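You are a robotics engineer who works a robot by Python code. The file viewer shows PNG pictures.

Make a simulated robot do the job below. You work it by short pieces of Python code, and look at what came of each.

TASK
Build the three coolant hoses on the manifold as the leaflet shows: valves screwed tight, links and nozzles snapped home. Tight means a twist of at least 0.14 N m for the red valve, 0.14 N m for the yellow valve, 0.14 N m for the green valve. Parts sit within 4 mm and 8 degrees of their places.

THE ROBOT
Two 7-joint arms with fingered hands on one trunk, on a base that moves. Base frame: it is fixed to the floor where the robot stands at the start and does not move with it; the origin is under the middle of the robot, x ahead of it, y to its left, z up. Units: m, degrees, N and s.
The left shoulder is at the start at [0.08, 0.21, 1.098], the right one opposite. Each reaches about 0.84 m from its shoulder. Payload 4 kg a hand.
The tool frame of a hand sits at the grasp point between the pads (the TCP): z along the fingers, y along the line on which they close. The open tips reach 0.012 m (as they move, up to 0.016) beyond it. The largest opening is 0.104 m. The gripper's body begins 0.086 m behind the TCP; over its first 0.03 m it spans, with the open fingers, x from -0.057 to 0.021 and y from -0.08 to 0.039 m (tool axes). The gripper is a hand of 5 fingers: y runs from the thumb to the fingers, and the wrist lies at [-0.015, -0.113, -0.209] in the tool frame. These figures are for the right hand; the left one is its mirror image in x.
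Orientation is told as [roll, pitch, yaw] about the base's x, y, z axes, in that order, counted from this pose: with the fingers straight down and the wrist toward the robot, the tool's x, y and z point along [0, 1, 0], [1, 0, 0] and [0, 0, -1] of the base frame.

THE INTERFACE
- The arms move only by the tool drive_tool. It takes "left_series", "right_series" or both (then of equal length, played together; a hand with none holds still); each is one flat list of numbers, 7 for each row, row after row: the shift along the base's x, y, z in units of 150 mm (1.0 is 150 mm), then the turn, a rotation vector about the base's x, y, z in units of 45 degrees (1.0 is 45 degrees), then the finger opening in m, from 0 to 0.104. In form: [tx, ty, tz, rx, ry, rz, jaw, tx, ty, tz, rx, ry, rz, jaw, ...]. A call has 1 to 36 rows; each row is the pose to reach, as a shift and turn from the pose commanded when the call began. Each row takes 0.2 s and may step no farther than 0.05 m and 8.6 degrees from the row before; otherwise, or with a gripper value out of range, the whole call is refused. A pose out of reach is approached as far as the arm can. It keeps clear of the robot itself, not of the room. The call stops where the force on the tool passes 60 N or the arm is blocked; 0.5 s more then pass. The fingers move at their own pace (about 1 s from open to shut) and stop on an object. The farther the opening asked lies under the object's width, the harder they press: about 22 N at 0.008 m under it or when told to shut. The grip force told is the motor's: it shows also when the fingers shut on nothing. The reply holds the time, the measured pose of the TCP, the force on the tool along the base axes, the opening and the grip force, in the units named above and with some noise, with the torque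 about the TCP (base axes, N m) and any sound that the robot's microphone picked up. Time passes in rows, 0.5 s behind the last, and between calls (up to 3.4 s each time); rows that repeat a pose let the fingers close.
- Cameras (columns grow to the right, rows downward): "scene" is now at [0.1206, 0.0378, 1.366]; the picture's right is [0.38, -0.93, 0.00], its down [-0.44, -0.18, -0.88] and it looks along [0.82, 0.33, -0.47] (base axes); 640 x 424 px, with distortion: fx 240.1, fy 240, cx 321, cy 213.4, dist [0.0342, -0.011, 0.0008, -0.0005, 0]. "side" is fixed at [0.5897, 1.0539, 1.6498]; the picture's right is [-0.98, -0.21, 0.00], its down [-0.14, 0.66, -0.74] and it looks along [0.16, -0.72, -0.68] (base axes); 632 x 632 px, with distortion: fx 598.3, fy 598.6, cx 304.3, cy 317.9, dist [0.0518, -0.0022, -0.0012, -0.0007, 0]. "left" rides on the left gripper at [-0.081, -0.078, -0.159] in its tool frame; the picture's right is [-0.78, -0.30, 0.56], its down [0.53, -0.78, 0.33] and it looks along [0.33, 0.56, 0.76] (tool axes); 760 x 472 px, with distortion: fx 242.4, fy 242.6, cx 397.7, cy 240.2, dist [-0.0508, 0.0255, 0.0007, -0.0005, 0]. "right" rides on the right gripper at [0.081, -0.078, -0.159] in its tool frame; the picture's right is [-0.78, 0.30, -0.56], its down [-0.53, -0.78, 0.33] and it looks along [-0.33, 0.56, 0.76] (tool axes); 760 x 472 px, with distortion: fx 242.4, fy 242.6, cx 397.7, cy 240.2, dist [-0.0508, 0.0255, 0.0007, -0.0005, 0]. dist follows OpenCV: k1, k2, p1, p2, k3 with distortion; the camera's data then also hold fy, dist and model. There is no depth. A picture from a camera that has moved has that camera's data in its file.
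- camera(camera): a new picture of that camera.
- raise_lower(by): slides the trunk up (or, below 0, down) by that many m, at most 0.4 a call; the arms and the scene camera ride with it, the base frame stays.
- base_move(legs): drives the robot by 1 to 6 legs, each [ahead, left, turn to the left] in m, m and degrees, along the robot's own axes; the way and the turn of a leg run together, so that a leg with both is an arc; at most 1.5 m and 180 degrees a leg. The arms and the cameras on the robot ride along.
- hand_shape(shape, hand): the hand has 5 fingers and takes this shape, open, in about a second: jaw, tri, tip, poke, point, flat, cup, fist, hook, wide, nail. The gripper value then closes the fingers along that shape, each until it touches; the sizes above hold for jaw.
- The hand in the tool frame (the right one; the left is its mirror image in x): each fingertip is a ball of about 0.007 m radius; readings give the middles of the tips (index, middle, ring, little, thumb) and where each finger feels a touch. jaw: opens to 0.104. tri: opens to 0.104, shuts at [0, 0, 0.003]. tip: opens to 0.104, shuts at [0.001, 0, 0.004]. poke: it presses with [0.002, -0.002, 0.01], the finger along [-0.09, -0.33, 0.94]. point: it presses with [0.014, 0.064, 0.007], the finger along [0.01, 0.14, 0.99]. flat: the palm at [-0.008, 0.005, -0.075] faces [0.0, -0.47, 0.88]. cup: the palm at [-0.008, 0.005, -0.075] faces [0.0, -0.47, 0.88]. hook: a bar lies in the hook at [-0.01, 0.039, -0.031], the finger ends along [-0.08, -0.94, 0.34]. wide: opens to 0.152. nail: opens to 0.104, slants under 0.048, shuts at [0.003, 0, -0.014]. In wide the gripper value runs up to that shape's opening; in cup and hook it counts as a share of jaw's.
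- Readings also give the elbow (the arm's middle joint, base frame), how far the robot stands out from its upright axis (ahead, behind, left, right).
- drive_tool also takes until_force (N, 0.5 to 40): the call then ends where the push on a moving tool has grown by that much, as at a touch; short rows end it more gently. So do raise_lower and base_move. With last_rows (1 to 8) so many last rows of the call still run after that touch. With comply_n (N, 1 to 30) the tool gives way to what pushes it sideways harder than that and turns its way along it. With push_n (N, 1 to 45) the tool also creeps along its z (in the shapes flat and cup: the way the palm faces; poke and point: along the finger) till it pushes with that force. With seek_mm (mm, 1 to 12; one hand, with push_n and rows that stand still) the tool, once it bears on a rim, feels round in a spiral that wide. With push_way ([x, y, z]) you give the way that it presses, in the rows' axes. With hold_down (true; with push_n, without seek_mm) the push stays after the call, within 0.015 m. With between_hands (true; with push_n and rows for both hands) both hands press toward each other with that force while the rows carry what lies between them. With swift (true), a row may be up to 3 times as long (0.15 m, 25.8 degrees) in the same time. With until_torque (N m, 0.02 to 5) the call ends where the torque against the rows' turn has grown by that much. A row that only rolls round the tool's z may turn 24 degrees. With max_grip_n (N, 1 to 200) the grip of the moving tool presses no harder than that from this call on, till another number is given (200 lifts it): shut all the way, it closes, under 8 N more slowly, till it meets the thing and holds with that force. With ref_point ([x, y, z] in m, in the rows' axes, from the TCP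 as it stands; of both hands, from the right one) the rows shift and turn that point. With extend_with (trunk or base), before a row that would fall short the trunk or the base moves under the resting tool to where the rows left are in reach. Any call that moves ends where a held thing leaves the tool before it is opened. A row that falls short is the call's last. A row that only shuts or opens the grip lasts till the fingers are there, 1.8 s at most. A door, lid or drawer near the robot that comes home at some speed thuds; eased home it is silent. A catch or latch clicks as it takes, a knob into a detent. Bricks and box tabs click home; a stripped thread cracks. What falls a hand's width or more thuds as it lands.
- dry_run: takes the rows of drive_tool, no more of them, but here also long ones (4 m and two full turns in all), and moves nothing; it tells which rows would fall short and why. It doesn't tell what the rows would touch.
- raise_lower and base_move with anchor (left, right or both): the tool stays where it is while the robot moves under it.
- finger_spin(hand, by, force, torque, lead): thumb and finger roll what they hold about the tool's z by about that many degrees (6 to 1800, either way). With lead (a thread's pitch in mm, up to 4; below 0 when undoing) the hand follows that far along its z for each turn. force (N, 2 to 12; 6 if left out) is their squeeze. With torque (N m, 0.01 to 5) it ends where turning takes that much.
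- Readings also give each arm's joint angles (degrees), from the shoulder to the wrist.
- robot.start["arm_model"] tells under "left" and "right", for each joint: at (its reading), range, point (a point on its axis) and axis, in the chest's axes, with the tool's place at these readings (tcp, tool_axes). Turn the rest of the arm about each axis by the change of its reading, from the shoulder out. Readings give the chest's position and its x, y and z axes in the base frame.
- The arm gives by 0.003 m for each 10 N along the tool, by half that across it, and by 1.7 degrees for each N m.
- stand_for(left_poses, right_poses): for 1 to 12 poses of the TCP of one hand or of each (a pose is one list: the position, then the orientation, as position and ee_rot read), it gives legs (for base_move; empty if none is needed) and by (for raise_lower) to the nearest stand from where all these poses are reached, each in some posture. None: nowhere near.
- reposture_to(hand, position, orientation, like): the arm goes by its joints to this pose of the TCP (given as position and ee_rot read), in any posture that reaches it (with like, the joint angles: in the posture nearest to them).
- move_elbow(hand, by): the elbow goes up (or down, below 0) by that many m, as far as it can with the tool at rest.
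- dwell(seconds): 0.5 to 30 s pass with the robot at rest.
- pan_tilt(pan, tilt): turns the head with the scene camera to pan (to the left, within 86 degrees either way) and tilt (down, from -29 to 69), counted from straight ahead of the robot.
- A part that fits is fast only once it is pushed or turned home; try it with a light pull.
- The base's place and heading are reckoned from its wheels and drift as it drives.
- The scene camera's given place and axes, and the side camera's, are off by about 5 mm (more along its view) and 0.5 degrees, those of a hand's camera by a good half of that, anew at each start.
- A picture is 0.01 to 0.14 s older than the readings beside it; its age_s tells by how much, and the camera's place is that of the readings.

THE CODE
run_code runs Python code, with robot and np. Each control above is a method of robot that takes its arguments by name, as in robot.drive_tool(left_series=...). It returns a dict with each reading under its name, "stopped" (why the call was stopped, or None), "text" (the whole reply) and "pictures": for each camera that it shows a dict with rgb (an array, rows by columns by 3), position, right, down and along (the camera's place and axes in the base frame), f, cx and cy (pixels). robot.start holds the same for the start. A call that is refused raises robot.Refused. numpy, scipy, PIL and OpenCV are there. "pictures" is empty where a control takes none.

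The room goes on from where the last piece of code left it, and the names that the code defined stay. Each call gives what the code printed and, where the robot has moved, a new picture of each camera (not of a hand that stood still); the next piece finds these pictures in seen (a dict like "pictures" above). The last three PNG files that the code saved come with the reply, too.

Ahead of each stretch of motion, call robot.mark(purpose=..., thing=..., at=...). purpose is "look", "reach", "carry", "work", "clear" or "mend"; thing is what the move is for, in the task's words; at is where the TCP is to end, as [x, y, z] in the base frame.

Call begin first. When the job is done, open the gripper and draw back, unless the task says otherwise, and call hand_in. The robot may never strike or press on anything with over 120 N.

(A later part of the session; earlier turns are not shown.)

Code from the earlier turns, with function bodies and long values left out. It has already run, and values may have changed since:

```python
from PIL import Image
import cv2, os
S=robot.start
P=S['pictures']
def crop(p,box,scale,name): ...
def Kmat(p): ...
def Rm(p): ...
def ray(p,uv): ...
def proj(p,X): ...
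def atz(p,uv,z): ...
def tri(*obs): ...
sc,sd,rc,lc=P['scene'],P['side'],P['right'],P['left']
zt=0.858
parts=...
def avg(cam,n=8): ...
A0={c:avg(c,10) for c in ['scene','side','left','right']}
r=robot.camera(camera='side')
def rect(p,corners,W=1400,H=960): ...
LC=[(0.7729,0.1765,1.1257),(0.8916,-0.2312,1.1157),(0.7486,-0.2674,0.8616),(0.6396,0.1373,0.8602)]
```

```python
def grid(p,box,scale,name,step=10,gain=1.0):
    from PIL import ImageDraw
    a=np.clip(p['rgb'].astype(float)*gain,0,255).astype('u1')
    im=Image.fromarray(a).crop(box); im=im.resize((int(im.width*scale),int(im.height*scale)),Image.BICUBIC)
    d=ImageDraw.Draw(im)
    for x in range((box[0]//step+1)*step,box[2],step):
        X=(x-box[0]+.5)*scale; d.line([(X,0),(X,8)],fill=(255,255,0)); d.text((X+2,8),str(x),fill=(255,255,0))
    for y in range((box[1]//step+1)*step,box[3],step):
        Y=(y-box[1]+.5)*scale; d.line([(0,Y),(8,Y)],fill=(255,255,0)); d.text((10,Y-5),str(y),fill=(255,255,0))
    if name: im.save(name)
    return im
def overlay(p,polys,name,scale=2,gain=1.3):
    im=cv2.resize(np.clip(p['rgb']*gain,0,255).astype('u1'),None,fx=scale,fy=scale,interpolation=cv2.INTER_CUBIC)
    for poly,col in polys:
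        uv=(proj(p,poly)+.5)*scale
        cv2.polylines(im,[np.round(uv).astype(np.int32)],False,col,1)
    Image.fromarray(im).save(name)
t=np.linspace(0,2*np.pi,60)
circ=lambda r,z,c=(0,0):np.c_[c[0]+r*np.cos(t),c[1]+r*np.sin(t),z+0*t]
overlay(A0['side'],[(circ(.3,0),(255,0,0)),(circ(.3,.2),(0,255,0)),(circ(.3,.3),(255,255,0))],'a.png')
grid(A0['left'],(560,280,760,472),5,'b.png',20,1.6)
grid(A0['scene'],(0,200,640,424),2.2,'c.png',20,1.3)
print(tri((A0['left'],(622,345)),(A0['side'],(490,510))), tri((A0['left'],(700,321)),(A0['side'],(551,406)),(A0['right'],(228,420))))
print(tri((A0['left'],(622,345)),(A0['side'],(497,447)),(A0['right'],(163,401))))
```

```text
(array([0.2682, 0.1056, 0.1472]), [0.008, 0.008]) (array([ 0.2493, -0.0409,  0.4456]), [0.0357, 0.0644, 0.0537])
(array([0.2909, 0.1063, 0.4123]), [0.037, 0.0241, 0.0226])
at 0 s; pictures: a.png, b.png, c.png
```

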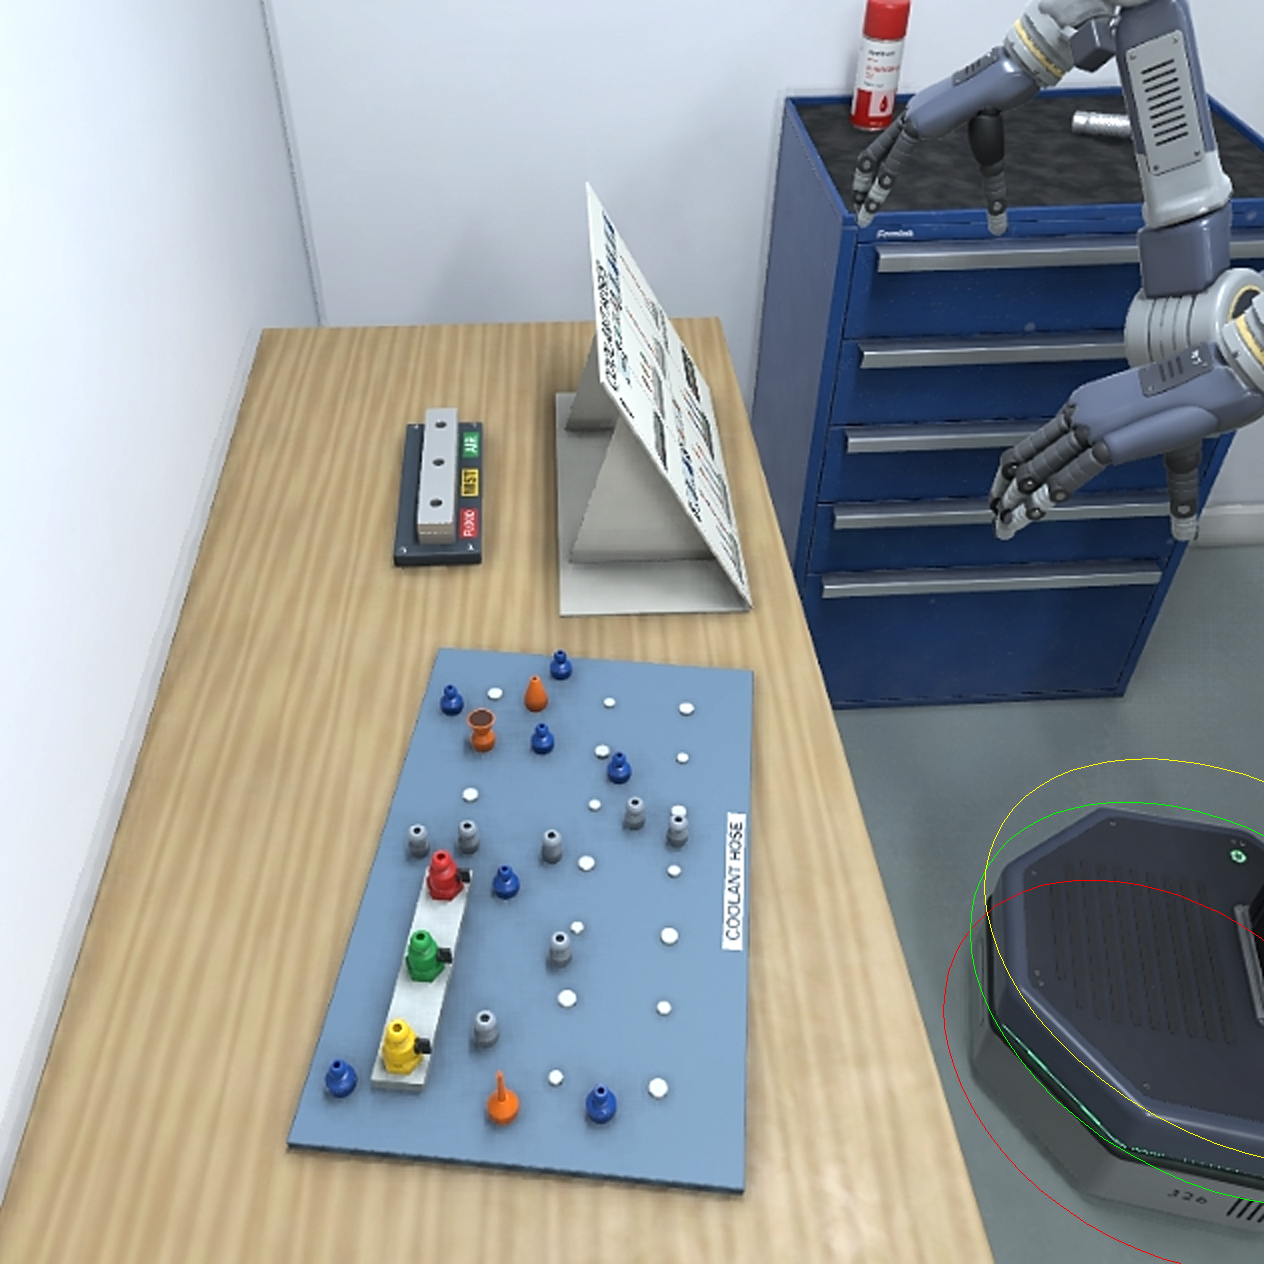

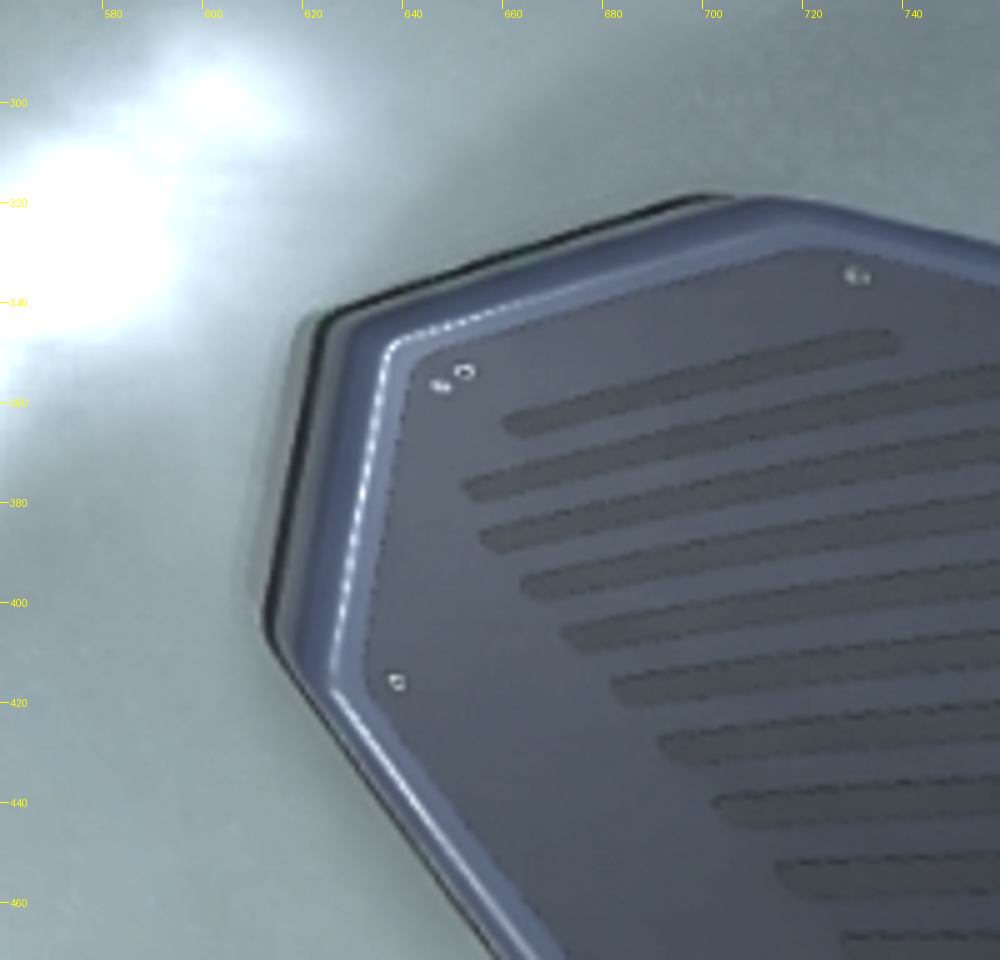

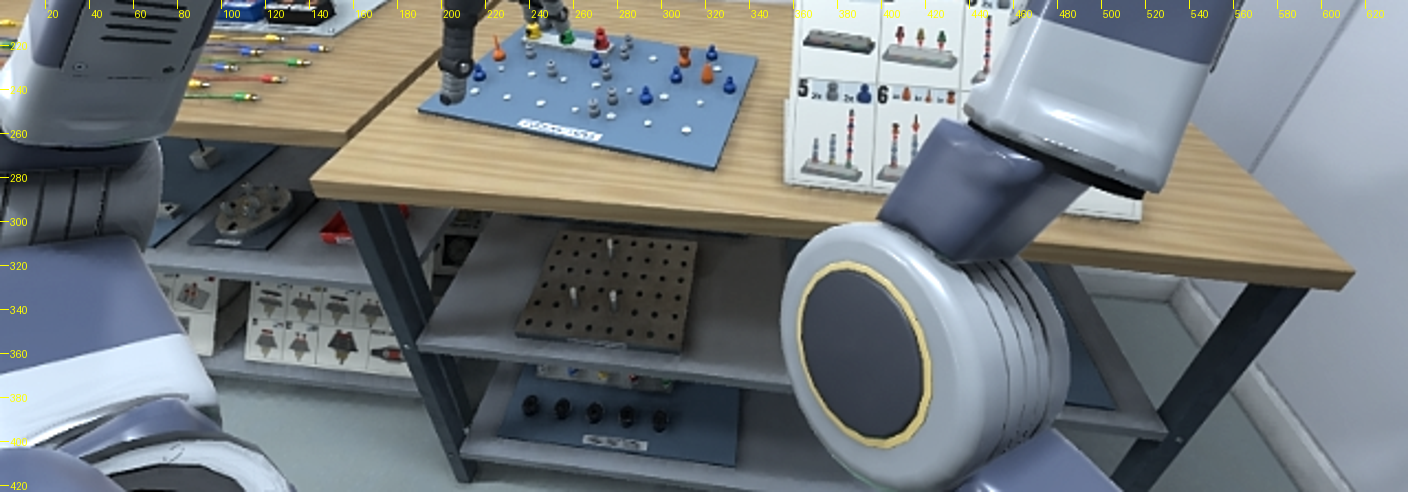

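```python
from scipy.spatial.transform import Rotation as Rot
from scipy.optimize import least_squares
AM=S['arm_model']
def fk(q,hand='right'):
    m=AM[hand]; R=np.eye(3); t_=np.zeros(3); pts=[]; axs=[]
    for i in range(7):
        p=np.array(m['point'][i]); a=np.array(m['axis'][i]); a=a/np.linalg.norm(a)
        pts.append(R@p+t_); axs.append(R@a)
        Ri=Rot.from_rotvec(a*np.radians(q[i]-m['at'][i])).as_matrix()
        t_=R@(p-Ri@p)+t_; R=R@Ri
    return R@np.array(m['tcp'])+t_, R@np.array(m['tool_axes']).T, np.array(pts), np.array(axs)
R0=np.array([[0,1,0],[1,0,0],[0,0,-1.]]).T
def Rtool(rpy): return Rot.from_euler('xyz',rpy,degrees=True).as_matrix()@R0
TH=16.1
Rt=Rot.from_euler('z',TH,degrees=True).as_matrix()
T2B=lambda p:Rt@np.array(p,float); B2T=lambda p:Rt.T@np.array(p,float)
def segd(a,b,c,d):
    s=np.linspace(0,1,40)[:,None]; A=a+(b-a)*s; e=d-c; tt=np.clip((A-c)@e/(e@e),0,1)[:,None]
    return np.linalg.norm(A-(c+tt*e),axis=1).min()
LE=(np.array(LC[0]),np.array(LC[1]))
def ik_all(chest,hd,pos,yaw,sw):
    # analytic elbow for swivel sw (0 = up, 90 = out to the right, 180 = down), then numeric joints
    Rc=Rot.from_euler('z',hd,degrees=True).as_matrix(); Rw=Rtool([0,0,yaw])
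    sh=chest+Rc@np.array([0.0774,-0.2118,0]); w=pos+Rw@np.array([-0.015,-0.113,-0.209])
    d=np.linalg.norm(w-sh)
    if d>0.598: return None
    n=(w-sh)/d; up=np.array([0,0,1.])-n*n[2]; up/=np.linalg.norm(up); rt=np.cross(n,up)
    el=(sh+w)/2+np.sqrt(.3**2-d*d/4)*(up*np.cos(np.radians(sw))+rt*np.sin(np.radians(sw)))
    rng=np.array(AM['right']['range'])
    def res(q):
        p,R,pts,_=fk(q)
        return np.r_[chest+Rc@p-pos, .2*Rot.from_matrix(Rc@R@Rw.T).as_rotvec(), .3*(chest+Rc@pts[3]-el)]
    best=None
    for q0 in ([40,70,90,50,-60,-30,0],[40,70,120,50,60,-30,0],[40,70,60,50,0,-30,0]):
        s=least_squares(res,q0,bounds=(rng[:,0],rng[:,1]))
        if best is None or s.cost<best.cost-1e-7: best=s
    return round(d,3),round(segd(el,w,*LE),3),np.round(best.x),round(np.sqrt(2*best.cost),4)
print([round(np.linalg.norm(a),4) for a in (np.subtract(AM['right']['point'][3],AM['right']['point'][1]),np.subtract(AM['right']['point'][5],AM['right']['point'][3]))])
for hz in (1.35,1.42):
  chest=T2B([0.30,0.142,hz]); hd=TH+45
  print('chest',chest)
  for nm,pt,psi in [('green',(0.971,-0.341,0.93),-50),('red',(0.971,-0.19,0.93),-50),('b6',(1.014,0.436,0.878),35),('yellow',(0.974,0.422,0.9),30),('g5',(0.761,0.244,0.88),0)]:
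    for sw in (30,90,140):
        print(hz,nm,sw,ik_all(chest,hd,T2B(pt),TH+psi,sw))
poses=[list(T2B(pt))+[0,0,TH+psi] for pt,psi in [((0.971,-0.341,0.93),-50),((0.971,-0.19,0.93),-50),((1.014,0.436,0.878),35),((0.761,0.244,0.88),0)]]
print(robot.stand_for(right_poses=poses))
print(robot.dry_run(right_series=[0,1,-0.2,0,0,0,0.05]))
```

```text
[np.float64(0.3007), np.float64(0.3007)]
chest [0.2489 0.2196 1.35  ]
1.35 green 30 (np.float64(0.536), np.float64(0.082), array([  74.,   85.,  147.,   42., -117.,  -18.,  -23.]), np.float64(0.0418))
1.35 green 90 (np.float64(0.536), np.float64(0.051), array([ 107.,   70., -101.,   44.,   51.,  -42.,   54.]), np.float64(0.0066))
1.35 green 140 (np.float64(0.536), np.float64(0.021), array([103.,  50., -50.,  46.,  17., -53.,  33.]), np.float64(0.0006))
1.35 red 30 (np.float64(0.465), np.float64(0.088), array([ 52.,  93., 147.,  69., -76., -10., -53.]), np.float64(0.0599))
1.35 red 90 (np.float64(0.465), np.float64(0.05), array([ 106.,   68., -107.,   71.,   33.,  -59.,   85.]), np.float64(0.0004))
1.35 red 140 (np.float64(0.465), np.float64(0.008), array([103.,  40., -63.,  71.,   6., -68.,  55.]), np.float64(0.0004))
1.35 b6 30 (np.float64(0.59), np.float64(0.277), array([  13.,   70., -147.,   15.,  132.,  -21.,   15.]), np.float64(0.0018))
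1.35 b6 90 (np.float64(0.59), np.float64(0.227), array([ 17.,  64., -94.,  15.,  74., -28.,  19.]), np.float64(0.0011))
1.35 b6 140 (np.float64(0.59), np.float64(0.225), array([ 14.,  58., -43.,  15.,  31., -33.,  11.]), np.float64(0.0011))
1.35 yellow 30 (np.float64(0.543), np.float64(0.303), array([  19.,   81., -147.,   43.,   83.,  -21.,   70.]), np.float64(0.0046))
1.35 yellow 90 (np.float64(0.543), np.float64(0.18), array([  30.,   66., -100.,   43.,   48.,  -38.,   54.]), np.float64(0.0006))
1.35 yellow 140 (np.float64(0.543), np.float64(0.174), array([ 25.,  48., -51.,  43.,  17., -48.,  31.]), np.float64(0.0006))
1.35 g5 30 (np.float64(0.349), np.float64(0.283), array([-28.,  86., 147., 101., -13., -27., -90.]), np.float64(0.0844))
1.35 g5 90 (np.float64(0.349), np.float64(0.102), array([-107.,  -50.,   52.,  104.,    2.,  -78.,  108.]), np.float64(0.0341))
1.35 g5 140 (np.float64(0.349), np.float64(0.177), array([-94., -30.,  59., 101., -12., -81.,  86.]), np.float64(0.0003))
chest [0.2489 0.2196 1.42  ]
1.42 green 30 (np.float64(0.567), np.float64(0.083), array([  78.,   71.,  147.,   25., -134.,  -16.,   -4.]), np.float64(0.0301))
1.42 green 90 (np.float64(0.567), np.float64(0.062), array([102.,  62., -99.,  31.,  49., -32.,  52.]), np.float64(0.0007))
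1.42 green 140 (np.float64(0.567), np.float64(0.043), array([ 97.,  49., -48.,  31.,  16., -39.,  33.]), np.float64(0.0007))
1.42 red 30 (np.float64(0.501), np.float64(0.09), array([ 53.,  80., 147.,  56., -72.,  -7., -53.]), np.float64(0.0539))
1.42 red 90 (np.float64(0.501), np.float64(0.059), array([ 102.,   61., -109.,   60.,   28.,  -51.,   88.]), np.float64(0.0004))
1.42 red 140 (np.float64(0.501), np.float64(0.026), array([100.,  37., -63.,  60.,   1., -57.,  58.]), np.float64(0.0005))
1.42 b6 30 None
1.42 b6 90 None
1.42 b6 140 None
1.42 yellow 30 (np.float64(0.578), np.float64(0.31), array([  14.,   67., -147.,   24.,   95.,  -17.,   56.]), np.float64(0.0029))
1.42 yellow 90 (np.float64(0.578), np.float64(0.233), array([ 21.,  58., -98.,  25.,  51., -27.,  48.]), np.float64(0.0009))
1.42 yellow 140 (np.float64(0.578), np.float64(0.222), array([ 17.,  48., -47.,  25.,  17., -33.,  30.]), np.float64(0.0009))
1.42 g5 30 (np.float64(0.404), np.float64(0.287), array([-30.,  72., 147.,  86.,  -7., -23., -87.]), np.float64(0.0822))
1.42 g5 90 (np.float64(0.404), np.float64(0.141), array([-107.,  -42.,   49.,   90.,   -5.,  -70.,  110.]), np.float64(0.0337))
1.42 g5 140 (np.float64(0.404), np.float64(0.186), array([-94., -27.,  55.,  88., -16., -71.,  92.]), np.float64(0.0003))
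{'stopped': None, 'text': 'legs: [[0.3, 0.075, 0.0], [0.0, 0.0, 90.0]]\nby: 0.0', 'legs': [[0.3, 0.075, 0.0], [0.0, 0.0, 90.0]], 'by': 0.0, 'pictures': {}}
{'stopped': None, 'text': 'every row is in reach\nright fingertips at the last pose, as now bent (base frame): [[0.58, 0.115, 1.163], [0.581, 0.098, 1.162], [0.581, 0.081, 1.166], [0.579, 0.066, 1.185], [0.463, 0.109, 1.164]]', 'every row is in reach': '', 'right fingertips at the last pose, as now bent (base frame)': [[0.58, 0.115, 1.163], [0.581, 0.098, 1.162], [0.581, 0.081, 1.166], [0.579, 0.066, 1.185], [0.463, 0.109, 1.164]], 'pictures': {}}
at 0 s; pictures: scene, side
```

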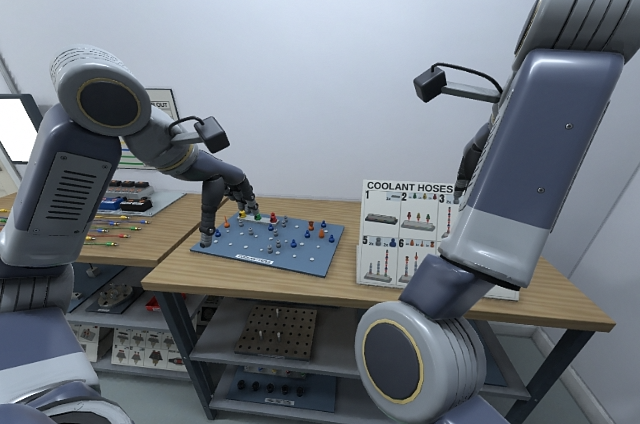

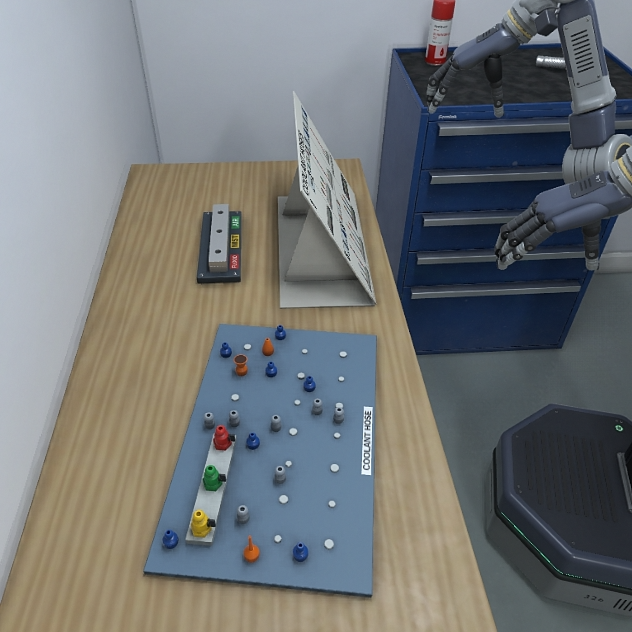

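```python
Rl=Rtool(S['left_ee_rot']); pl=np.array(S['left_position'])
Rr=Rtool(S['right_ee_rot']); pr=np.array(S['right_position'])
def toolgrid(p,R,o,x,box,scale,name):
    im=np.array(grid(p,box,scale,None,20,1.3))
    for y in np.arange(-0.14,0.09,0.02):
        uv=(proj(p,[o+R@np.array([x,y,z]) for z in np.linspace(-0.2,0.02,12)])-box[:2]+.5)*scale
        cv2.polylines(im,[np.round(uv).astype(np.int32)],False,(255,255,0) if abs(y)>1e-6 else (255,0,0),1)
    for z in np.arange(-0.2,0.03,0.02):
        uv=(proj(p,[o+R@np.array([x,y,z]) for y in np.linspace(-0.14,0.08,12)])-box[:2]+.5)*scale
        cv2.polylines(im,[np.round(uv).astype(np.int32)],False,(0,255,255) if abs(z+0.1)>1e-6 and abs(z)>1e-6 else (255,0,0),1)
    Image.fromarray(im).save(name)
toolgrid(A0['side'],Rl,pl,0.05,(480,140,632,290),7,'a.png')
toolgrid(A0['side'],Rr,pr,0.01,(410,0,580,130),7,'b.png')
def ik_l(chest,hd,pos,Rw,sw,q0s=([40,70,-60,50,0,-40,0],[0,60,-30,50,0,-40,0],[60,60,60,50,0,-40,0])):
    Rc=Rot.from_euler('z',hd,degrees=True).as_matrix()
    sh=chest+Rc@np.array([0.0774,0.2082,0]); w=pos+Rw@np.array([0.015,-0.113,-0.209])
    d=np.linalg.norm(w-sh)
    if d>0.599: return round(d,3)
    n=(w-sh)/d; up=np.array([0,0,1.])-n*n[2]; up/=np.linalg.norm(up); rt=-np.cross(n,up)
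    el=(sh+w)/2+np.sqrt(.3007**2-d*d/4)*(up*np.cos(np.radians(sw))+rt*np.sin(np.radians(sw)))
    rng=np.array(AM['left']['range'])
    def res(q):
        p,R,pts,_=fk(q,'left')
        return np.r_[chest+Rc@p-pos, .2*Rot.from_matrix(Rc@R@Rw.T).as_rotvec(), .3*(chest+Rc@pts[3]-el)]
    best=None
    for q0 in q0s:
        s=least_squares(res,q0,bounds=(rng[:,0],rng[:,1]))
        if best is None or s.cost<best.cost-1e-7: best=s
    return float(round(d,3)),float(round(segd(el,w,*LE),3)),float(round(segd(el,sh,*LE),3)),np.round(best.x),float(round(np.sqrt(2*best.cost),4))
for hz in (1.25,1.35):
  chest=T2B([0.30,-0.06,hz]); hd=TH-45
  print('chest',chest)
  for nm,pt,psi in [('green',(0.971,-0.341,0.93),-55),('red',(0.971,-0.19,0.93),-55),('b6',(1.014,0.436,0.878),35),('yellow',(0.974,0.422,0.9),30),('g5',(0.761,0.244,0.88),0),('b2',(0.849,0.042,0.88),-20)]:
    for sw in (90,130,170):
        print(hz,nm,sw,ik_l(chest,hd,T2B(pt),Rtool([0,0,TH+psi]),sw))
```

```text
chest [0.3049 0.0255 1.25  ]
1.25 green 90 (0.51, 0.066, 0.102, array([ 41.,  79., -96.,  56.,  78., -42.,  10.]), 0.0001)
1.25 green 130 (0.51, 0.021, 0.072, array([ 36.,  60., -59.,  57.,  49., -59.,  -1.]), 0.0001)
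1.25 green 170 (0.51, 0.037, 0.127, array([ 18.,  49., -13.,  57.,  21., -70., -17.]), 0.0001)
1.25 red 90 (0.448, 0.092, 0.214, array([ 68.,  79., -99.,  76.,  81., -42.,   0.]), 0.0001)
1.25 red 130 (0.448, 0.066, 0.191, array([ 64.,  54., -66.,  76.,  56., -64., -11.]), 0.0002)
1.25 red 170 (0.448, 0.05, 0.18, array([ 39.,  38., -16.,  76.,  29., -81., -30.]), 0.0002)
1.25 b6 90 (0.564, 0.365, 0.308, array([103.,  74., -95.,  33.,  74., -38.,  18.]), 0.0002)
1.25 b6 130 (0.564, 0.337, 0.294, array([100.,  63., -55.,  33.,  42., -47.,  10.]), 0.0001)
1.25 b6 170 (0.564, 0.28, 0.259, array([ 89.,  57., -12.,  33.,  12., -52.,  -3.]), 0.0001)
1.25 yellow 90 (0.524, 0.396, 0.322, array([ 107.,   82., -111.,   42.,   90.,  -38.,   15.]), 0.0261)
1.25 yellow 130 (0.524, 0.368, 0.312, array([107.,  57., -48.,  50.,  37., -58.,   3.]), 0.0087)
1.25 yellow 170 (0.524, 0.299, 0.272, array([ 94.,  49., -13.,  51.,  16., -63., -10.]), 0.0001)
1.25 g5 90 (0.314, 0.338, 0.324, array([-16., -66.,  68., 109.,  61., -43.,  -3.]), 0.012)
1.25 g5 130 (0.314, 0.338, 0.324, array([ -7., -42.,  81., 109.,  54., -64., -20.]), 0.0002)
1.25 g5 170 (0.314, 0.324, 0.314, array([-17., -10., 114., 109.,  36., -87., -44.]), 0.0002)
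1.25 b2 90 (0.301, 0.151, 0.324, array([ 107.,   84., -126.,  112.,   31.,  -38.,   64.]), 0.0321)
1.25 b2 130 (0.301, 0.151, 0.323, array([107.,  20., -62., 107.,  27., -86., -12.]), 0.0517)
1.25 b2 170 (0.301, 0.151, 0.311, array([107.,   4., -50., 112.,  21., -83., -28.]), 0.01)
chest [0.3049 0.0255 1.35  ]
1.35 green 90 (0.541, 0.089, 0.13, array([ 36.,  69., -99.,  44.,  78., -32.,   4.]), 0.0001)
1.35 green 130 (0.541, 0.033, 0.08, array([ 33.,  54., -60.,  44.,  49., -45.,  -7.]), 0.0001)
1.35 green 170 (0.541, 0.008, 0.111, array([ 17.,  45., -13.,  44.,  22., -54., -23.]), 0.0002)
1.35 red 90 (0.482, 0.095, 0.225, array([  65.,   68., -105.,   66.,   79.,  -32.,   -6.]), 0.0001)
1.35 red 130 (0.482, 0.057, 0.187, array([ 63.,  47., -70.,  66.,  54., -51., -18.]), 0.0002)
1.35 red 170 (0.482, 0.013, 0.167, array([ 39.,  32., -17.,  66.,  30., -66., -37.]), 0.0002)
1.35 b6 90 0.601
1.35 b6 130 0.601
1.35 b6 170 0.601
1.35 yellow 90 (0.559, 0.38, 0.352, array([107.,  66., -99.,  34.,  76., -29.,  11.]), 0.0033)
1.35 yellow 130 (0.559, 0.345, 0.327, array([105.,  54., -59.,  36.,  45., -40.,   1.]), 0.0001)
1.35 yellow 170 (0.559, 0.278, 0.274, array([ 93.,  47., -13.,  36.,  18., -46., -14.]), 0.0001)
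1.35 g5 90 (0.375, 0.338, 0.374, array([-21., -62.,  54.,  95.,  55., -25.,  -1.]), 0.0002)
1.35 g5 130 (0.375, 0.338, 0.374, array([ -3., -36.,  70.,  95.,  51., -49., -30.]), 0.0002)
1.35 g5 170 (0.375, 0.311, 0.331, array([ 22.,  -8.,  73.,  95.,  37., -70., -55.]), 0.0002)
1.35 b2 90 (0.364, 0.151, 0.363, array([-62., -62.,  52.,  98.,  23., -31.,  46.]), 0.0002)
1.35 b2 130 (0.364, 0.151, 0.36, array([-41., -36.,  65.,  98.,  31., -45.,   2.]), 0.0002)
1.35 b2 170 (0.364, 0.151, 0.337, array([ -0.,  -9.,  52.,  98.,  25., -60., -31.]), 0.0002)
at 0 s; pictures: a.png, b.png
```

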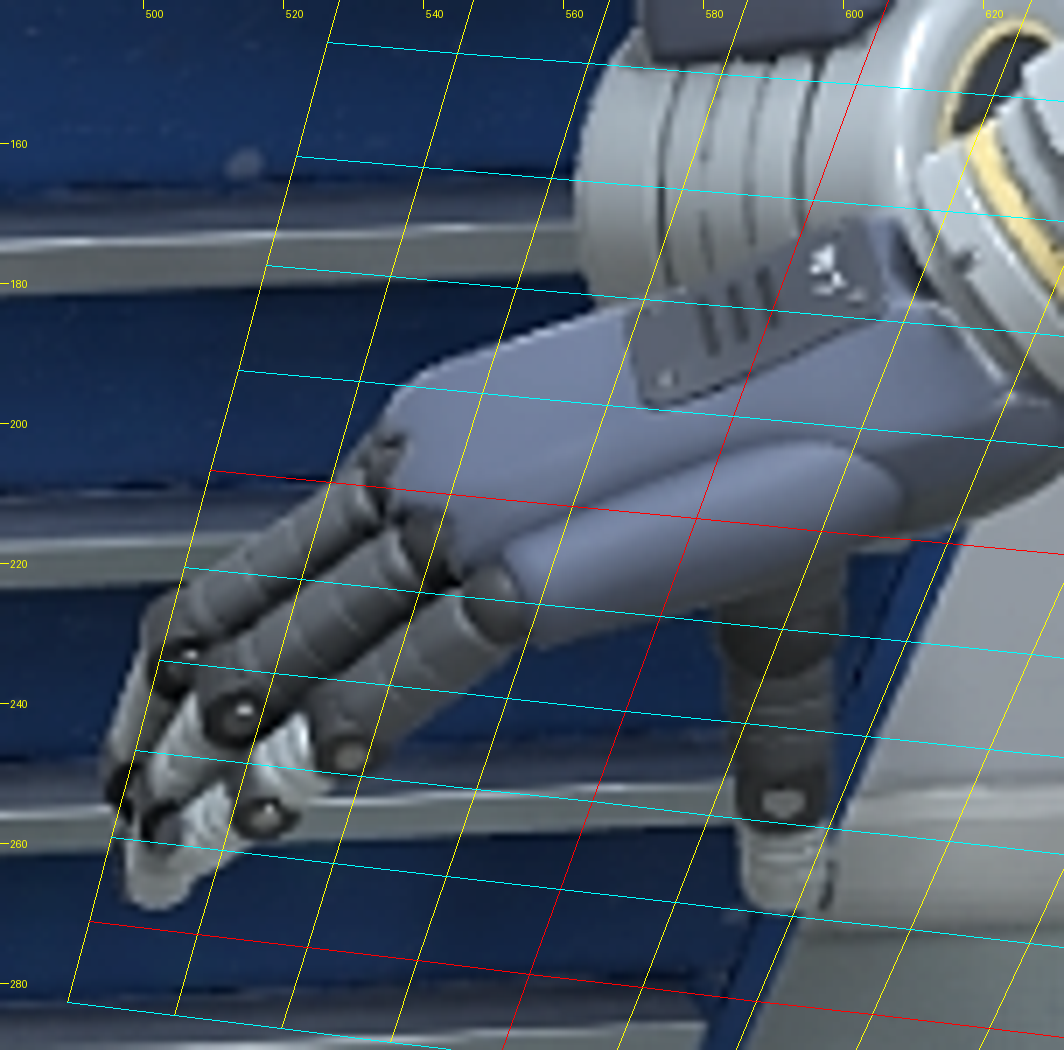

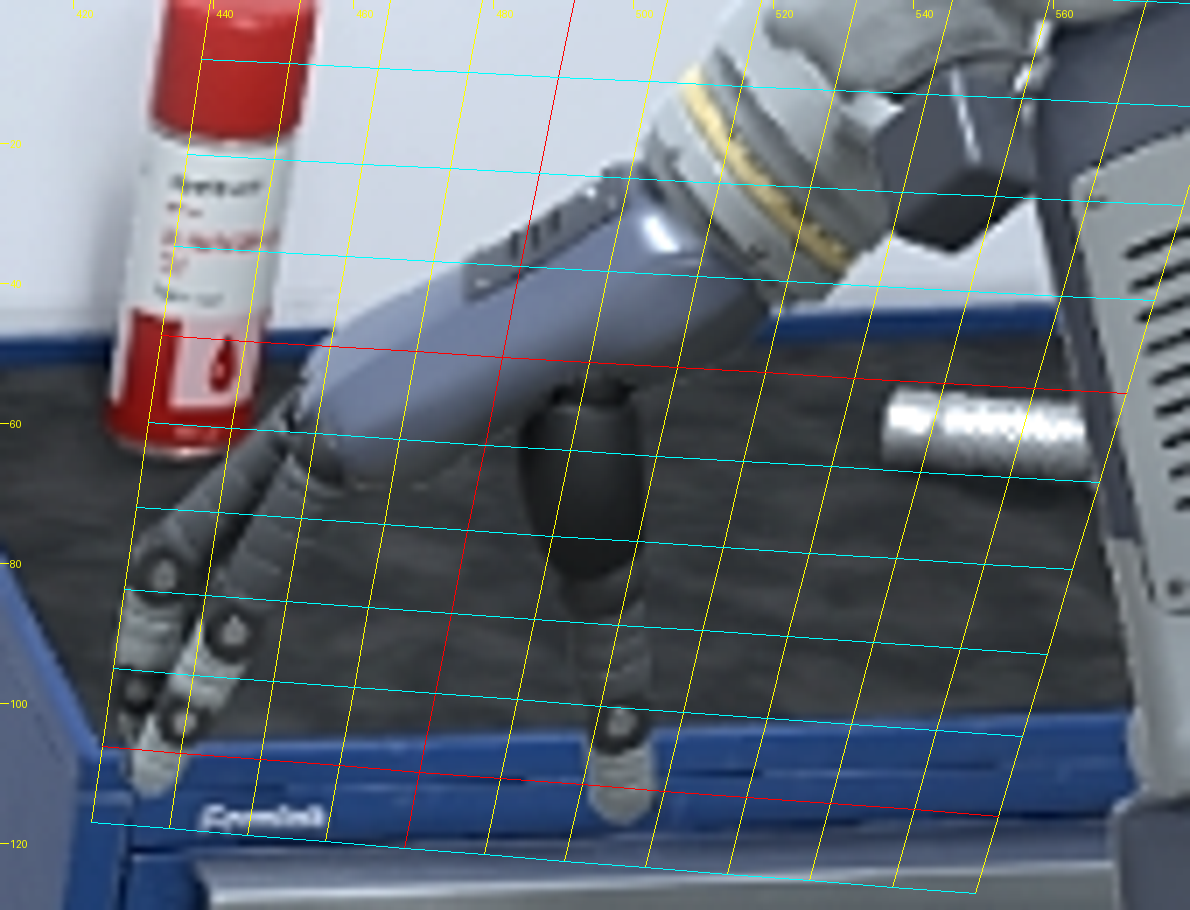

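```python
def rv(a,deg):
    a=np.asarray(a,float); a=a/np.linalg.norm(a); th=np.radians(deg)
    K=np.array([[0,-a[2],a[1]],[a[2],0,-a[0]],[-a[1],a[0],0]]); return np.eye(3)+np.sin(th)*K+(1-np.cos(th))*K@K
def ang(a,p,q):
    p=p-a*(a@p); q=q-a*(a@q); return np.degrees(np.arctan2(a@np.cross(p,q),p@q))
def dec3(Q,a1,a2,a3):
    q=Q@a3; c=a1@a2; al=(c*(a2@a3)-a1@q)/(c*c-1); be=(c*(a1@q)-a2@a3)/(c*c-1); n=np.cross(a1,a2)
    g2=(1-al*al-be*be-2*al*be*c)/(n@n); out=[]
    for sg in (1,-1):
        z=al*a1+be*a2+sg*np.sqrt(max(g2,0))*n
        t2=ang(a2,a3,z); t1=ang(a1,z,q); Rr_=(rv(a1,t1)@rv(a2,t2)).T@Q
        x=np.cross(a3,a2); out.append(np.array([t1,t2,ang(a3,x,Rr_@x)]))
    return out
wrap=lambda a:(np.asarray(a)+180)%360-180
PRE={}
for h in ('left','right'):
    m=AM[h]; ax=np.array(m['axis']); ax/=np.linalg.norm(ax,axis=1)[:,None]; pt=np.array(m['point'])
    q4=np.arange(2,148.); W=np.array([pt[3]+rv(ax[3],q-m['at'][3])@(pt[5]-pt[3]) for q in q4]); D=np.linalg.norm(W-pt[1],axis=1)
    PRE[h]=(ax,pt,q4,D,np.array(m['at']),np.array(m['range']),np.array(m['tool_axes']).T)
print(PRE['left'][3][[0,5,10,15,20,30,145]])
def frame(n,e):
    n=n/np.linalg.norm(n); e=e-n*(n@e); e/=np.linalg.norm(e); return np.c_[n,e,np.cross(n,e)]
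def ika(h,chest,hd,pos,Rw,sw):
    ax,pt,q4,D,at,rng,RT=PRE[h]; sg=1 if h=='left' else -1
    Rc=rv([0,0,1],hd); wB=pos+Rw@np.array([0.015*sg,-0.113,-0.209]); w=Rc.T@(wB-chest); v=w-pt[1]; d=np.linalg.norm(v)
    if d>D[0] or d<D[-1]: return None
    j4=np.interp(-d,-D,q4); R4=rv(ax[3],j4-at[3]); W0=pt[3]+R4@(pt[5]-pt[3])
    n=v/d; up=np.array([0,0,1.])-n*n[2]; up/=np.linalg.norm(up); out=-sg*np.cross(n,up)
    Q=frame(n,up*np.cos(np.radians(sw))+out*np.sin(np.radians(sw)))@frame(W0-pt[1],pt[3]-pt[1]).T
    el=chest+Rc@(pt[1]+Q@(pt[3]-pt[1]))
    a=[wrap(s+at[:3]) for s in dec3(Q,*ax[:3])]; a=max(a,key=lambda s:s[1])
    b=[wrap(s+at[4:]) for s in dec3((Q@R4).T@Rc.T@Rw@RT.T,*ax[4:])]; b=min(b,key=lambda s:s[1])
    q=np.r_[a,j4,b]; mg=np.minimum(q-rng[:,0],rng[:,1]-q)
    return dict(q=q,mg=mg.min(),d=d,el=el,w=wB,cl=segd(el,wB,*LE))
PT={k:B2T(atz(sd,uv,0.87)) for k,uv in parts.items()}
for k in PT: PT[k][2]=0.90 if k in('red','green','yellow') else 0.882
HO=dict(red=(0.971,-0.19),yellow=(0.971,-0.265),green=(0.971,-0.341))
def ext(hd): 
    c=np.array([(.27,.11),(.11,.27),(.27,-.11),(.11,-.27),(-.11,.27),(-.11,-.27)]); return (c@np.array([np.cos(np.radians(hd)),-np.sin(np.radians(hd))])).max()
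for h,hds in (('left',(0,-15,-30,-45)),('right',(0,15,30,45))):
  for hd in hds:
    for vs in (-0.05,0.0,0.05,0.1,0.15):
      for hz in (1.3,1.4):
        sg=1 if h=='left' else -1
        off=rv([0,0,1],hd)@np.array([0.0774,0.21*sg,0]); cu=0.595-ext(hd); chest=T2B([cu,vs-off[1],hz])
        sh=np.array([cu+off[0],vs])
        o=[]
        for sw in (70,100,130):
            rr=[ika(h,chest,TH+hd,T2B(HO[k]+(0.935,)),Rtool([0,0,TH-55]),sw) for k in HO]
            o.append('--' if any(x is None for x in rr) else '%.3f/%d'%(min(x['cl'] for x in rr),min(x['mg'] for x in rr)))
        bad=[]
        for k,p in PT.items():
            az=np.degrees(np.arctan2(*(p[:2]-sh)[::-1]))
            rr=[ika(h,chest,TH+hd,T2B(p),Rtool([0,0,TH+az+dy]),110) for dy in (-40,-20,0,20)]
            if not any(x is not None and x['mg']>5 for x in rr): bad.append(k)
        if '--' not in o: print(h,hd,vs,hz,round(sh[0],3),o,bad)
```

```text
[0.5993 0.5965 0.5926 0.5875 0.5814 0.5658 0.132 ]
left 0 -0.05 1.3 0.402 ['0.075/26', '0.049/26', '0.020/26'] ['b6', 'b7', 'g7', 'needle', 'green', 'yellow']
left 0 0.0 1.3 0.402 ['0.069/13', '0.051/13', '0.026/13'] ['b6', 'needle', 'yellow']
left -15 -0.05 1.3 0.435 ['0.084/31', '0.048/41', '0.012/41'] ['b6', 'g5', 'needle', 'yellow']
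left -15 -0.05 1.4 0.435 ['0.092/21', '0.070/21', '0.045/21'] ['b6', 'b7', 'g5', 'g7', 'needle', 'green', 'yellow']
left -15 0.0 1.3 0.435 ['0.083/31', '0.051/32', '0.015/32'] ['b6', 'g5', 'yellow']
left -15 0.0 1.4 0.435 ['0.085/3', '0.074/3', '0.050/3'] ['b6', 'g5', 'g7', 'needle', 'green', 'yellow']
left -15 0.05 1.3 0.435 ['0.075/17', '0.053/17', '0.021/17'] ['b6', 'g5']
left -30 -0.05 1.3 0.478 ['0.094/29', '0.052/44', '0.001/47'] ['b2', 'b3', 'b4', 'b5', 'b6', 'g3', 'g4', 'g5', 'g6', 'cone', 'yellow']
left -30 -0.05 1.4 0.478 ['0.102/25', '0.076/40', '0.042/40'] ['b2', 'b3', 'b4', 'b6', 'b7', 'g3', 'g4', 'g5', 'g7', 'needle', 'yellow']
left -30 0.0 1.3 0.478 ['0.099/29', '0.058/48', '0.010/48'] ['b3', 'b4', 'b5', 'b6', 'b7', 'g3', 'g4', 'g5', 'g6']
left -30 0.0 1.4 0.478 ['0.105/26', '0.080/31', '0.047/31'] ['b3', 'b4', 'b6', 'g3', 'g4', 'g5', 'g6', 'needle', 'yellow']
left -30 0.05 1.3 0.478 ['0.095/30', '0.061/38', '0.020/38'] ['b4', 'b5', 'b7', 'g3', 'g4', 'g5', 'g6']
left -30 0.05 1.4 0.478 ['0.098/16', '0.083/16', '0.053/16'] ['b4', 'b6', 'b7', 'g3', 'g4', 'g5', 'g6']
left -30 0.1 1.3 0.478 ['0.085/22', '0.062/22', '0.028/22'] ['b4', 'b7', 'g3', 'g4', 'g5', 'g6']
left -45 -0.05 1.3 0.53 ['0.105/27', '0.064/22', '0.010/23'] ['b1', 'b2', 'b3', 'b4', 'b5', 'b6', 'b7', 'g1', 'g2', 'g3', 'g4', 'g5', 'g6', 'g7', 'cone', 'flare', 'needle', 'red', 'green', 'yellow']
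left -45 -0.05 1.4 0.53 ['0.111/21', '0.083/25', '0.036/25'] ['b1', 'b2', 'b3', 'b4', 'b5', 'b6', 'b7', 'g1', 'g2', 'g3', 'g4', 'g5', 'g6', 'g7', 'cone', 'flare', 'needle', 'red', 'green', 'yellow']
left -45 0.0 1.3 0.53 ['0.111/28', '0.071/30', '0.009/32'] ['b1', 'b2', 'b3', 'b4', 'b5', 'b7', 'g1', 'g2', 'g3', 'g4', 'g5', 'g6', 'g7', 'cone', 'flare', 'needle', 'red', 'green', 'yellow']
left -45 0.0 1.4 0.53 ['0.115/22', '0.089/34', '0.041/34'] ['b1', 'b2', 'b3', 'b4', 'b5', 'b6', 'b7', 'g1', 'g2', 'g3', 'g4', 'g5', 'g6', 'g7', 'cone', 'flare', 'needle', 'red', 'green']
left -45 0.05 1.3 0.53 ['0.115/28', '0.074/39', '0.015/42'] ['b1', 'b2', 'b3', 'b4', 'b5', 'b7', 'g1', 'g2', 'g3', 'g4', 'g5', 'g6', 'g7', 'cone', 'flare', 'needle', 'red', 'green', 'yellow']
left -45 0.05 1.4 0.53 ['0.117/23', '0.093/38', '0.050/38'] ['b2', 'b3', 'b4', 'b5', 'b7', 'g1', 'g2', 'g3', 'g4', 'g5', 'g6', 'g7', 'cone', 'flare', 'needle', 'red', 'green', 'yellow']
left -45 0.1 1.3 0.53 ['0.110/29', '0.074/42', '0.022/42'] ['b2', 'b3', 'b4', 'b5', 'b6', 'b7', 'g1', 'g2', 'g3', 'g4', 'g5', 'g6', 'g7', 'cone', 'flare', 'needle', 'red', 'green', 'yellow']
left -45 0.1 1.4 0.53 ['0.110/23', '0.095/23', '0.058/23'] ['b2', 'b3', 'b4', 'b5', 'b7', 'g1', 'g2', 'g3', 'g4', 'g5', 'g6', 'g7', 'cone', 'flare', 'needle', 'red', 'green', 'yellow']
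left -45 0.15 1.3 0.53 ['0.097/26', '0.071/26', '0.035/26'] ['b3', 'b4', 'b5', 'b6', 'b7', 'g1', 'g2', 'g3', 'g4', 'g5', 'g6', 'g7', 'needle', 'red', 'green', 'yellow']
right 0 -0.05 1.3 0.402 ['0.061/31', '0.040/35', '0.015/35'] ['b6', 'b7', 'g7', 'needle', 'green', 'yellow']
right 0 -0.05 1.4 0.402 ['0.070/11', '0.058/11', '0.042/11'] ['b6', 'b7', 'g1', 'g7', 'needle', 'red', 'green', 'yellow']
right 0 0.0 1.3 0.402 ['0.058/24', '0.039/24', '0.017/24'] ['b6', 'needle', 'yellow']
right 15 -0.05 1.3 0.435 ['0.064/30', '0.040/39', '0.010/33'] ['b6', 'needle', 'yellow']
right 15 -0.05 1.4 0.435 ['0.074/26', '0.058/31', '0.037/31'] ['b6', 'b7', 'g7', 'needle', 'green', 'yellow']
right 15 0.0 1.3 0.435 ['0.062/30', '0.039/39', '0.011/37'] ['b6', 'yellow']
right 15 0.0 1.4 0.435 ['0.072/18', '0.057/18', '0.037/18'] ['b6', 'g7', 'needle', 'yellow']
right 15 0.05 1.3 0.435 ['0.059/25', '0.038/25', '0.013/25'] ['b6']
right 30 -0.05 1.3 0.478 ['0.068/20', '0.039/16', '0.005/20'] ['b6', 'yellow']
right 30 -0.05 1.4 0.478 ['0.077/23', '0.057/22', '0.032/24'] ['b6', 'b7', 'g7', 'needle', 'yellow']
right 30 0.0 1.3 0.478 ['0.065/19', '0.038/15', '0.006/19'] ['b6']
right 30 0.0 1.4 0.478 ['0.075/24', '0.056/22', '0.032/25'] ['b6', 'needle', 'yellow']
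right 30 0.05 1.3 0.478 ['0.063/19', '0.037/16', '0.008/19'] []
right 30 0.05 1.4 0.478 ['0.074/24', '0.055/22', '0.033/24'] ['b6']
right 30 0.1 1.3 0.478 ['0.061/18', '0.037/16', '0.010/19'] []
right 45 -0.05 1.3 0.53 ['0.071/-3', '0.039/-8', '0.001/-6'] ['b6']
right 45 -0.05 1.4 0.53 ['0.080/1', '0.057/-4', '0.029/-3'] ['b6', 'needle', 'yellow']
right 45 0.0 1.3 0.53 ['0.068/-5', '0.038/-10', '0.002/-6'] []
right 45 0.0 1.4 0.53 ['0.078/0', '0.056/-5', '0.029/-3'] ['b6']
right 45 0.05 1.3 0.53 ['0.066/-6', '0.036/-9', '0.004/-6'] ['b2']
right 45 0.05 1.4 0.53 ['0.077/0', '0.055/-5', '0.029/-3'] ['b2']
right 45 0.1 1.3 0.53 ['0.064/-6', '0.036/-10', '0.006/-6'] ['b2', 'cone']
right 45 0.1 1.4 0.53 ['0.076/0', '0.054/-4', '0.030/-3'] ['b2', 'cone']
right 45 0.15 1.3 0.53 ['0.062/-6', '0.036/-10', '0.008/-6'] ['b2', 'b3', 'cone']
at 0 s; pictures: none, as the robot has not moved
```

```python
for hd,cu in ((-15,0.32),(-25,0.32),(-35,0.325),(-45,0.335)):
    for vs in (0.03,0.07,0.11):
      for hz in (1.28,1.34,1.4):
        off=rv([0,0,1],hd)@np.array([0.0774,0.21,0]); chest=T2B([cu,vs-off[1],hz]); sh=np.array([cu+off[0],vs])
        o=[];ok=True
        for k in HO:
            rr=[ika('left',chest,TH+hd,T2B(HO[k]+(0.935,)),Rtool([0,0,TH-75]),sw) for sw in (90,120,150,180)]
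            if rr[0] is None: ok=False;break
            o.append(k[0]+' d%.2f '%rr[0]['d']+'/'.join('%d'%(x['cl']*1000) for x in rr))
        if not ok: continue
        need={}
        for k,p in PT.items():
            az=np.degrees(np.arctan2(*(p[:2]-sh)[::-1])); need[k]=None
            for sw in (90,110,130,150,170):
                rr=[ika('left',chest,TH+hd,T2B(p),Rtool([0,0,TH+az+dy]),sw) for dy in (-40,-20,0,20)]
                if any(x is not None and x['mg']>4 for x in rr): need[k]=sw;break
        print(hd,vs,hz,round(sh[0],3),o,'max sw',max(v for v in need.values() if v),[k for k,v in need.items() if v is None])
# shelves: triangulate lines by two cameras
grid(A0['left'],(300,60,760,472),2.6,'a.png',20,1.8)
grid(A0['right'],(0,180,440,400),3,'b.png',20,1.8)
```

```text
-15 0.03 1.28 0.449 ['r d0.54 94/70/40/17', 'y d0.56 69/33/0/6', 'g d0.58 67/43/26/20'] max sw 90 ['b6']
-25 0.03 1.28 0.479 ['r d0.51 107/82/52/31', 'y d0.53 83/44/16/22', 'g d0.56 74/30/3/4'] max sw 150 ['b4', 'g4', 'g5']
-25 0.03 1.34 0.479 ['r d0.53 109/81/45/4', 'y d0.55 92/53/17/8', 'g d0.58 90/61/39/32'] max sw 90 ['b4', 'b6', 'g4', 'g5']
-25 0.07 1.28 0.479 ['r d0.52 112/90/61/31', 'y d0.54 84/50/16/15', 'g d0.58 72/40/19/13'] max sw 150 ['g4', 'g5']
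-25 0.07 1.34 0.479 ['r d0.54 113/88/55/17', 'y d0.56 92/59/26/18', 'g d0.60 86/73/62/58'] max sw 150 ['g4', 'g5']
-35 0.03 1.28 0.509 ['r d0.48 118/93/63/41', 'y d0.50 97/59/32/35', 'g d0.53 84/29/16/20'] max sw 170 ['b3', 'b4', 'g4', 'g5']
-35 0.03 1.34 0.509 ['r d0.50 119/90/52/14', 'y d0.52 103/61/12/4', 'g d0.55 100/53/21/12'] max sw 170 ['b3', 'b4', 'g3', 'g4', 'g5']
-35 0.03 1.4 0.509 ['r d0.53 121/92/54/20', 'y d0.55 111/74/39/29', 'g d0.58 111/84/61/52'] max sw 170 ['b4', 'b6', 'g4', 'g5']
-35 0.07 1.28 0.509 ['r d0.49 123/101/72/42', 'y d0.52 100/66/34/29', 'g d0.55 82/35/3/9'] max sw 170 ['b4', 'g3', 'g4', 'g5']
-35 0.07 1.34 0.509 ['r d0.51 124/98/63/22', 'y d0.54 105/68/24/1', 'g d0.57 97/62/36/27'] max sw 170 ['b4', 'g3', 'g4', 'g5']
-35 0.07 1.4 0.509 ['r d0.54 124/99/65/31', 'y d0.56 111/80/49/38', 'g d0.60 105/93/82/77'] max sw 170 ['b4', 'b6', 'g3', 'g4', 'g5']
-35 0.11 1.28 0.509 ['r d0.50 127/107/79/45', 'y d0.54 100/70/37/21', 'g d0.58 77/42/16/10'] max sw 170 ['b4', 'g3', 'g4', 'g5']
-35 0.11 1.34 0.509 ['r d0.52 127/105/73/33', 'y d0.55 105/73/35/12', 'g d0.59 91/75/62/56'] max sw 170 ['b4', 'g3', 'g4', 'g5', 'g6']
-45 0.03 1.28 0.538 ['r d0.45 127/103/73/50', 'y d0.48 111/74/47/45', 'g d0.51 99/47/32/34'] max sw 170 ['b2', 'b3', 'b4', 'b5', 'b7', 'g3', 'g4', 'g5', 'g6', 'cone']
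-45 0.03 1.34 0.538 ['r d0.48 128/99/61/22', 'y d0.50 115/72/23/15', 'g d0.53 111/55/6/1'] max sw 170 ['b2', 'b3', 'b4', 'b5', 'b7', 'g3', 'g4', 'g5', 'g6', 'cone', 'flare']
-45 0.03 1.4 0.538 ['r d0.50 129/99/58/14', 'y d0.52 121/79/33/18', 'g d0.55 122/81/47/36'] max sw 170 ['b2', 'b3', 'b4', 'b5', 'b6', 'b7', 'g3', 'g4', 'g5', 'g6', 'cone', 'flare']
-45 0.07 1.28 0.538 ['r d0.46 133/111/82/51', 'y d0.49 115/81/50/41', 'g d0.53 98/51/22/25'] max sw 170 ['b3', 'b4', 'b5', 'b7', 'g3', 'g4', 'g5', 'g6', 'cone']
-45 0.07 1.34 0.538 ['r d0.49 134/108/72/29', 'y d0.51 118/80/33/10', 'g d0.55 109/62/18/9'] max sw 170 ['b3', 'b4', 'b5', 'b7', 'g2', 'g3', 'g4', 'g5', 'g6', 'cone', 'flare']
-45 0.07 1.4 0.538 ['r d0.51 134/107/70/27', 'y d0.54 122/86/43/25', 'g d0.57 118/89/62/51'] max sw 170 ['b3', 'b4', 'b5', 'b7', 'g3', 'g4', 'g5', 'g6']
-45 0.11 1.28 0.538 ['r d0.48 137/118/89/55', 'y d0.51 116/86/53/35', 'g d0.55 93/52/9/11'] max sw 170 ['b3', 'b4', 'b5', 'b7', 'g3', 'g4', 'g5', 'g6']
-45 0.11 1.34 0.538 ['r d0.50 137/115/81/39', 'y d0.53 119/85/42/3', 'g d0.57 104/68/37/27'] max sw 170 ['b3', 'b4', 'b5', 'b7', 'g3', 'g4', 'g5', 'g6']
-45 0.11 1.4 0.538 ['r d0.53 136/113/80/41', 'y d0.56 122/91/55/35', 'g d0.60 110/98/86/80'] max sw 170 ['b3', 'b4', 'b5', 'b7', 'g3', 'g4', 'g5', 'g6']
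at 0 s; pictures: a.png, b.png
```

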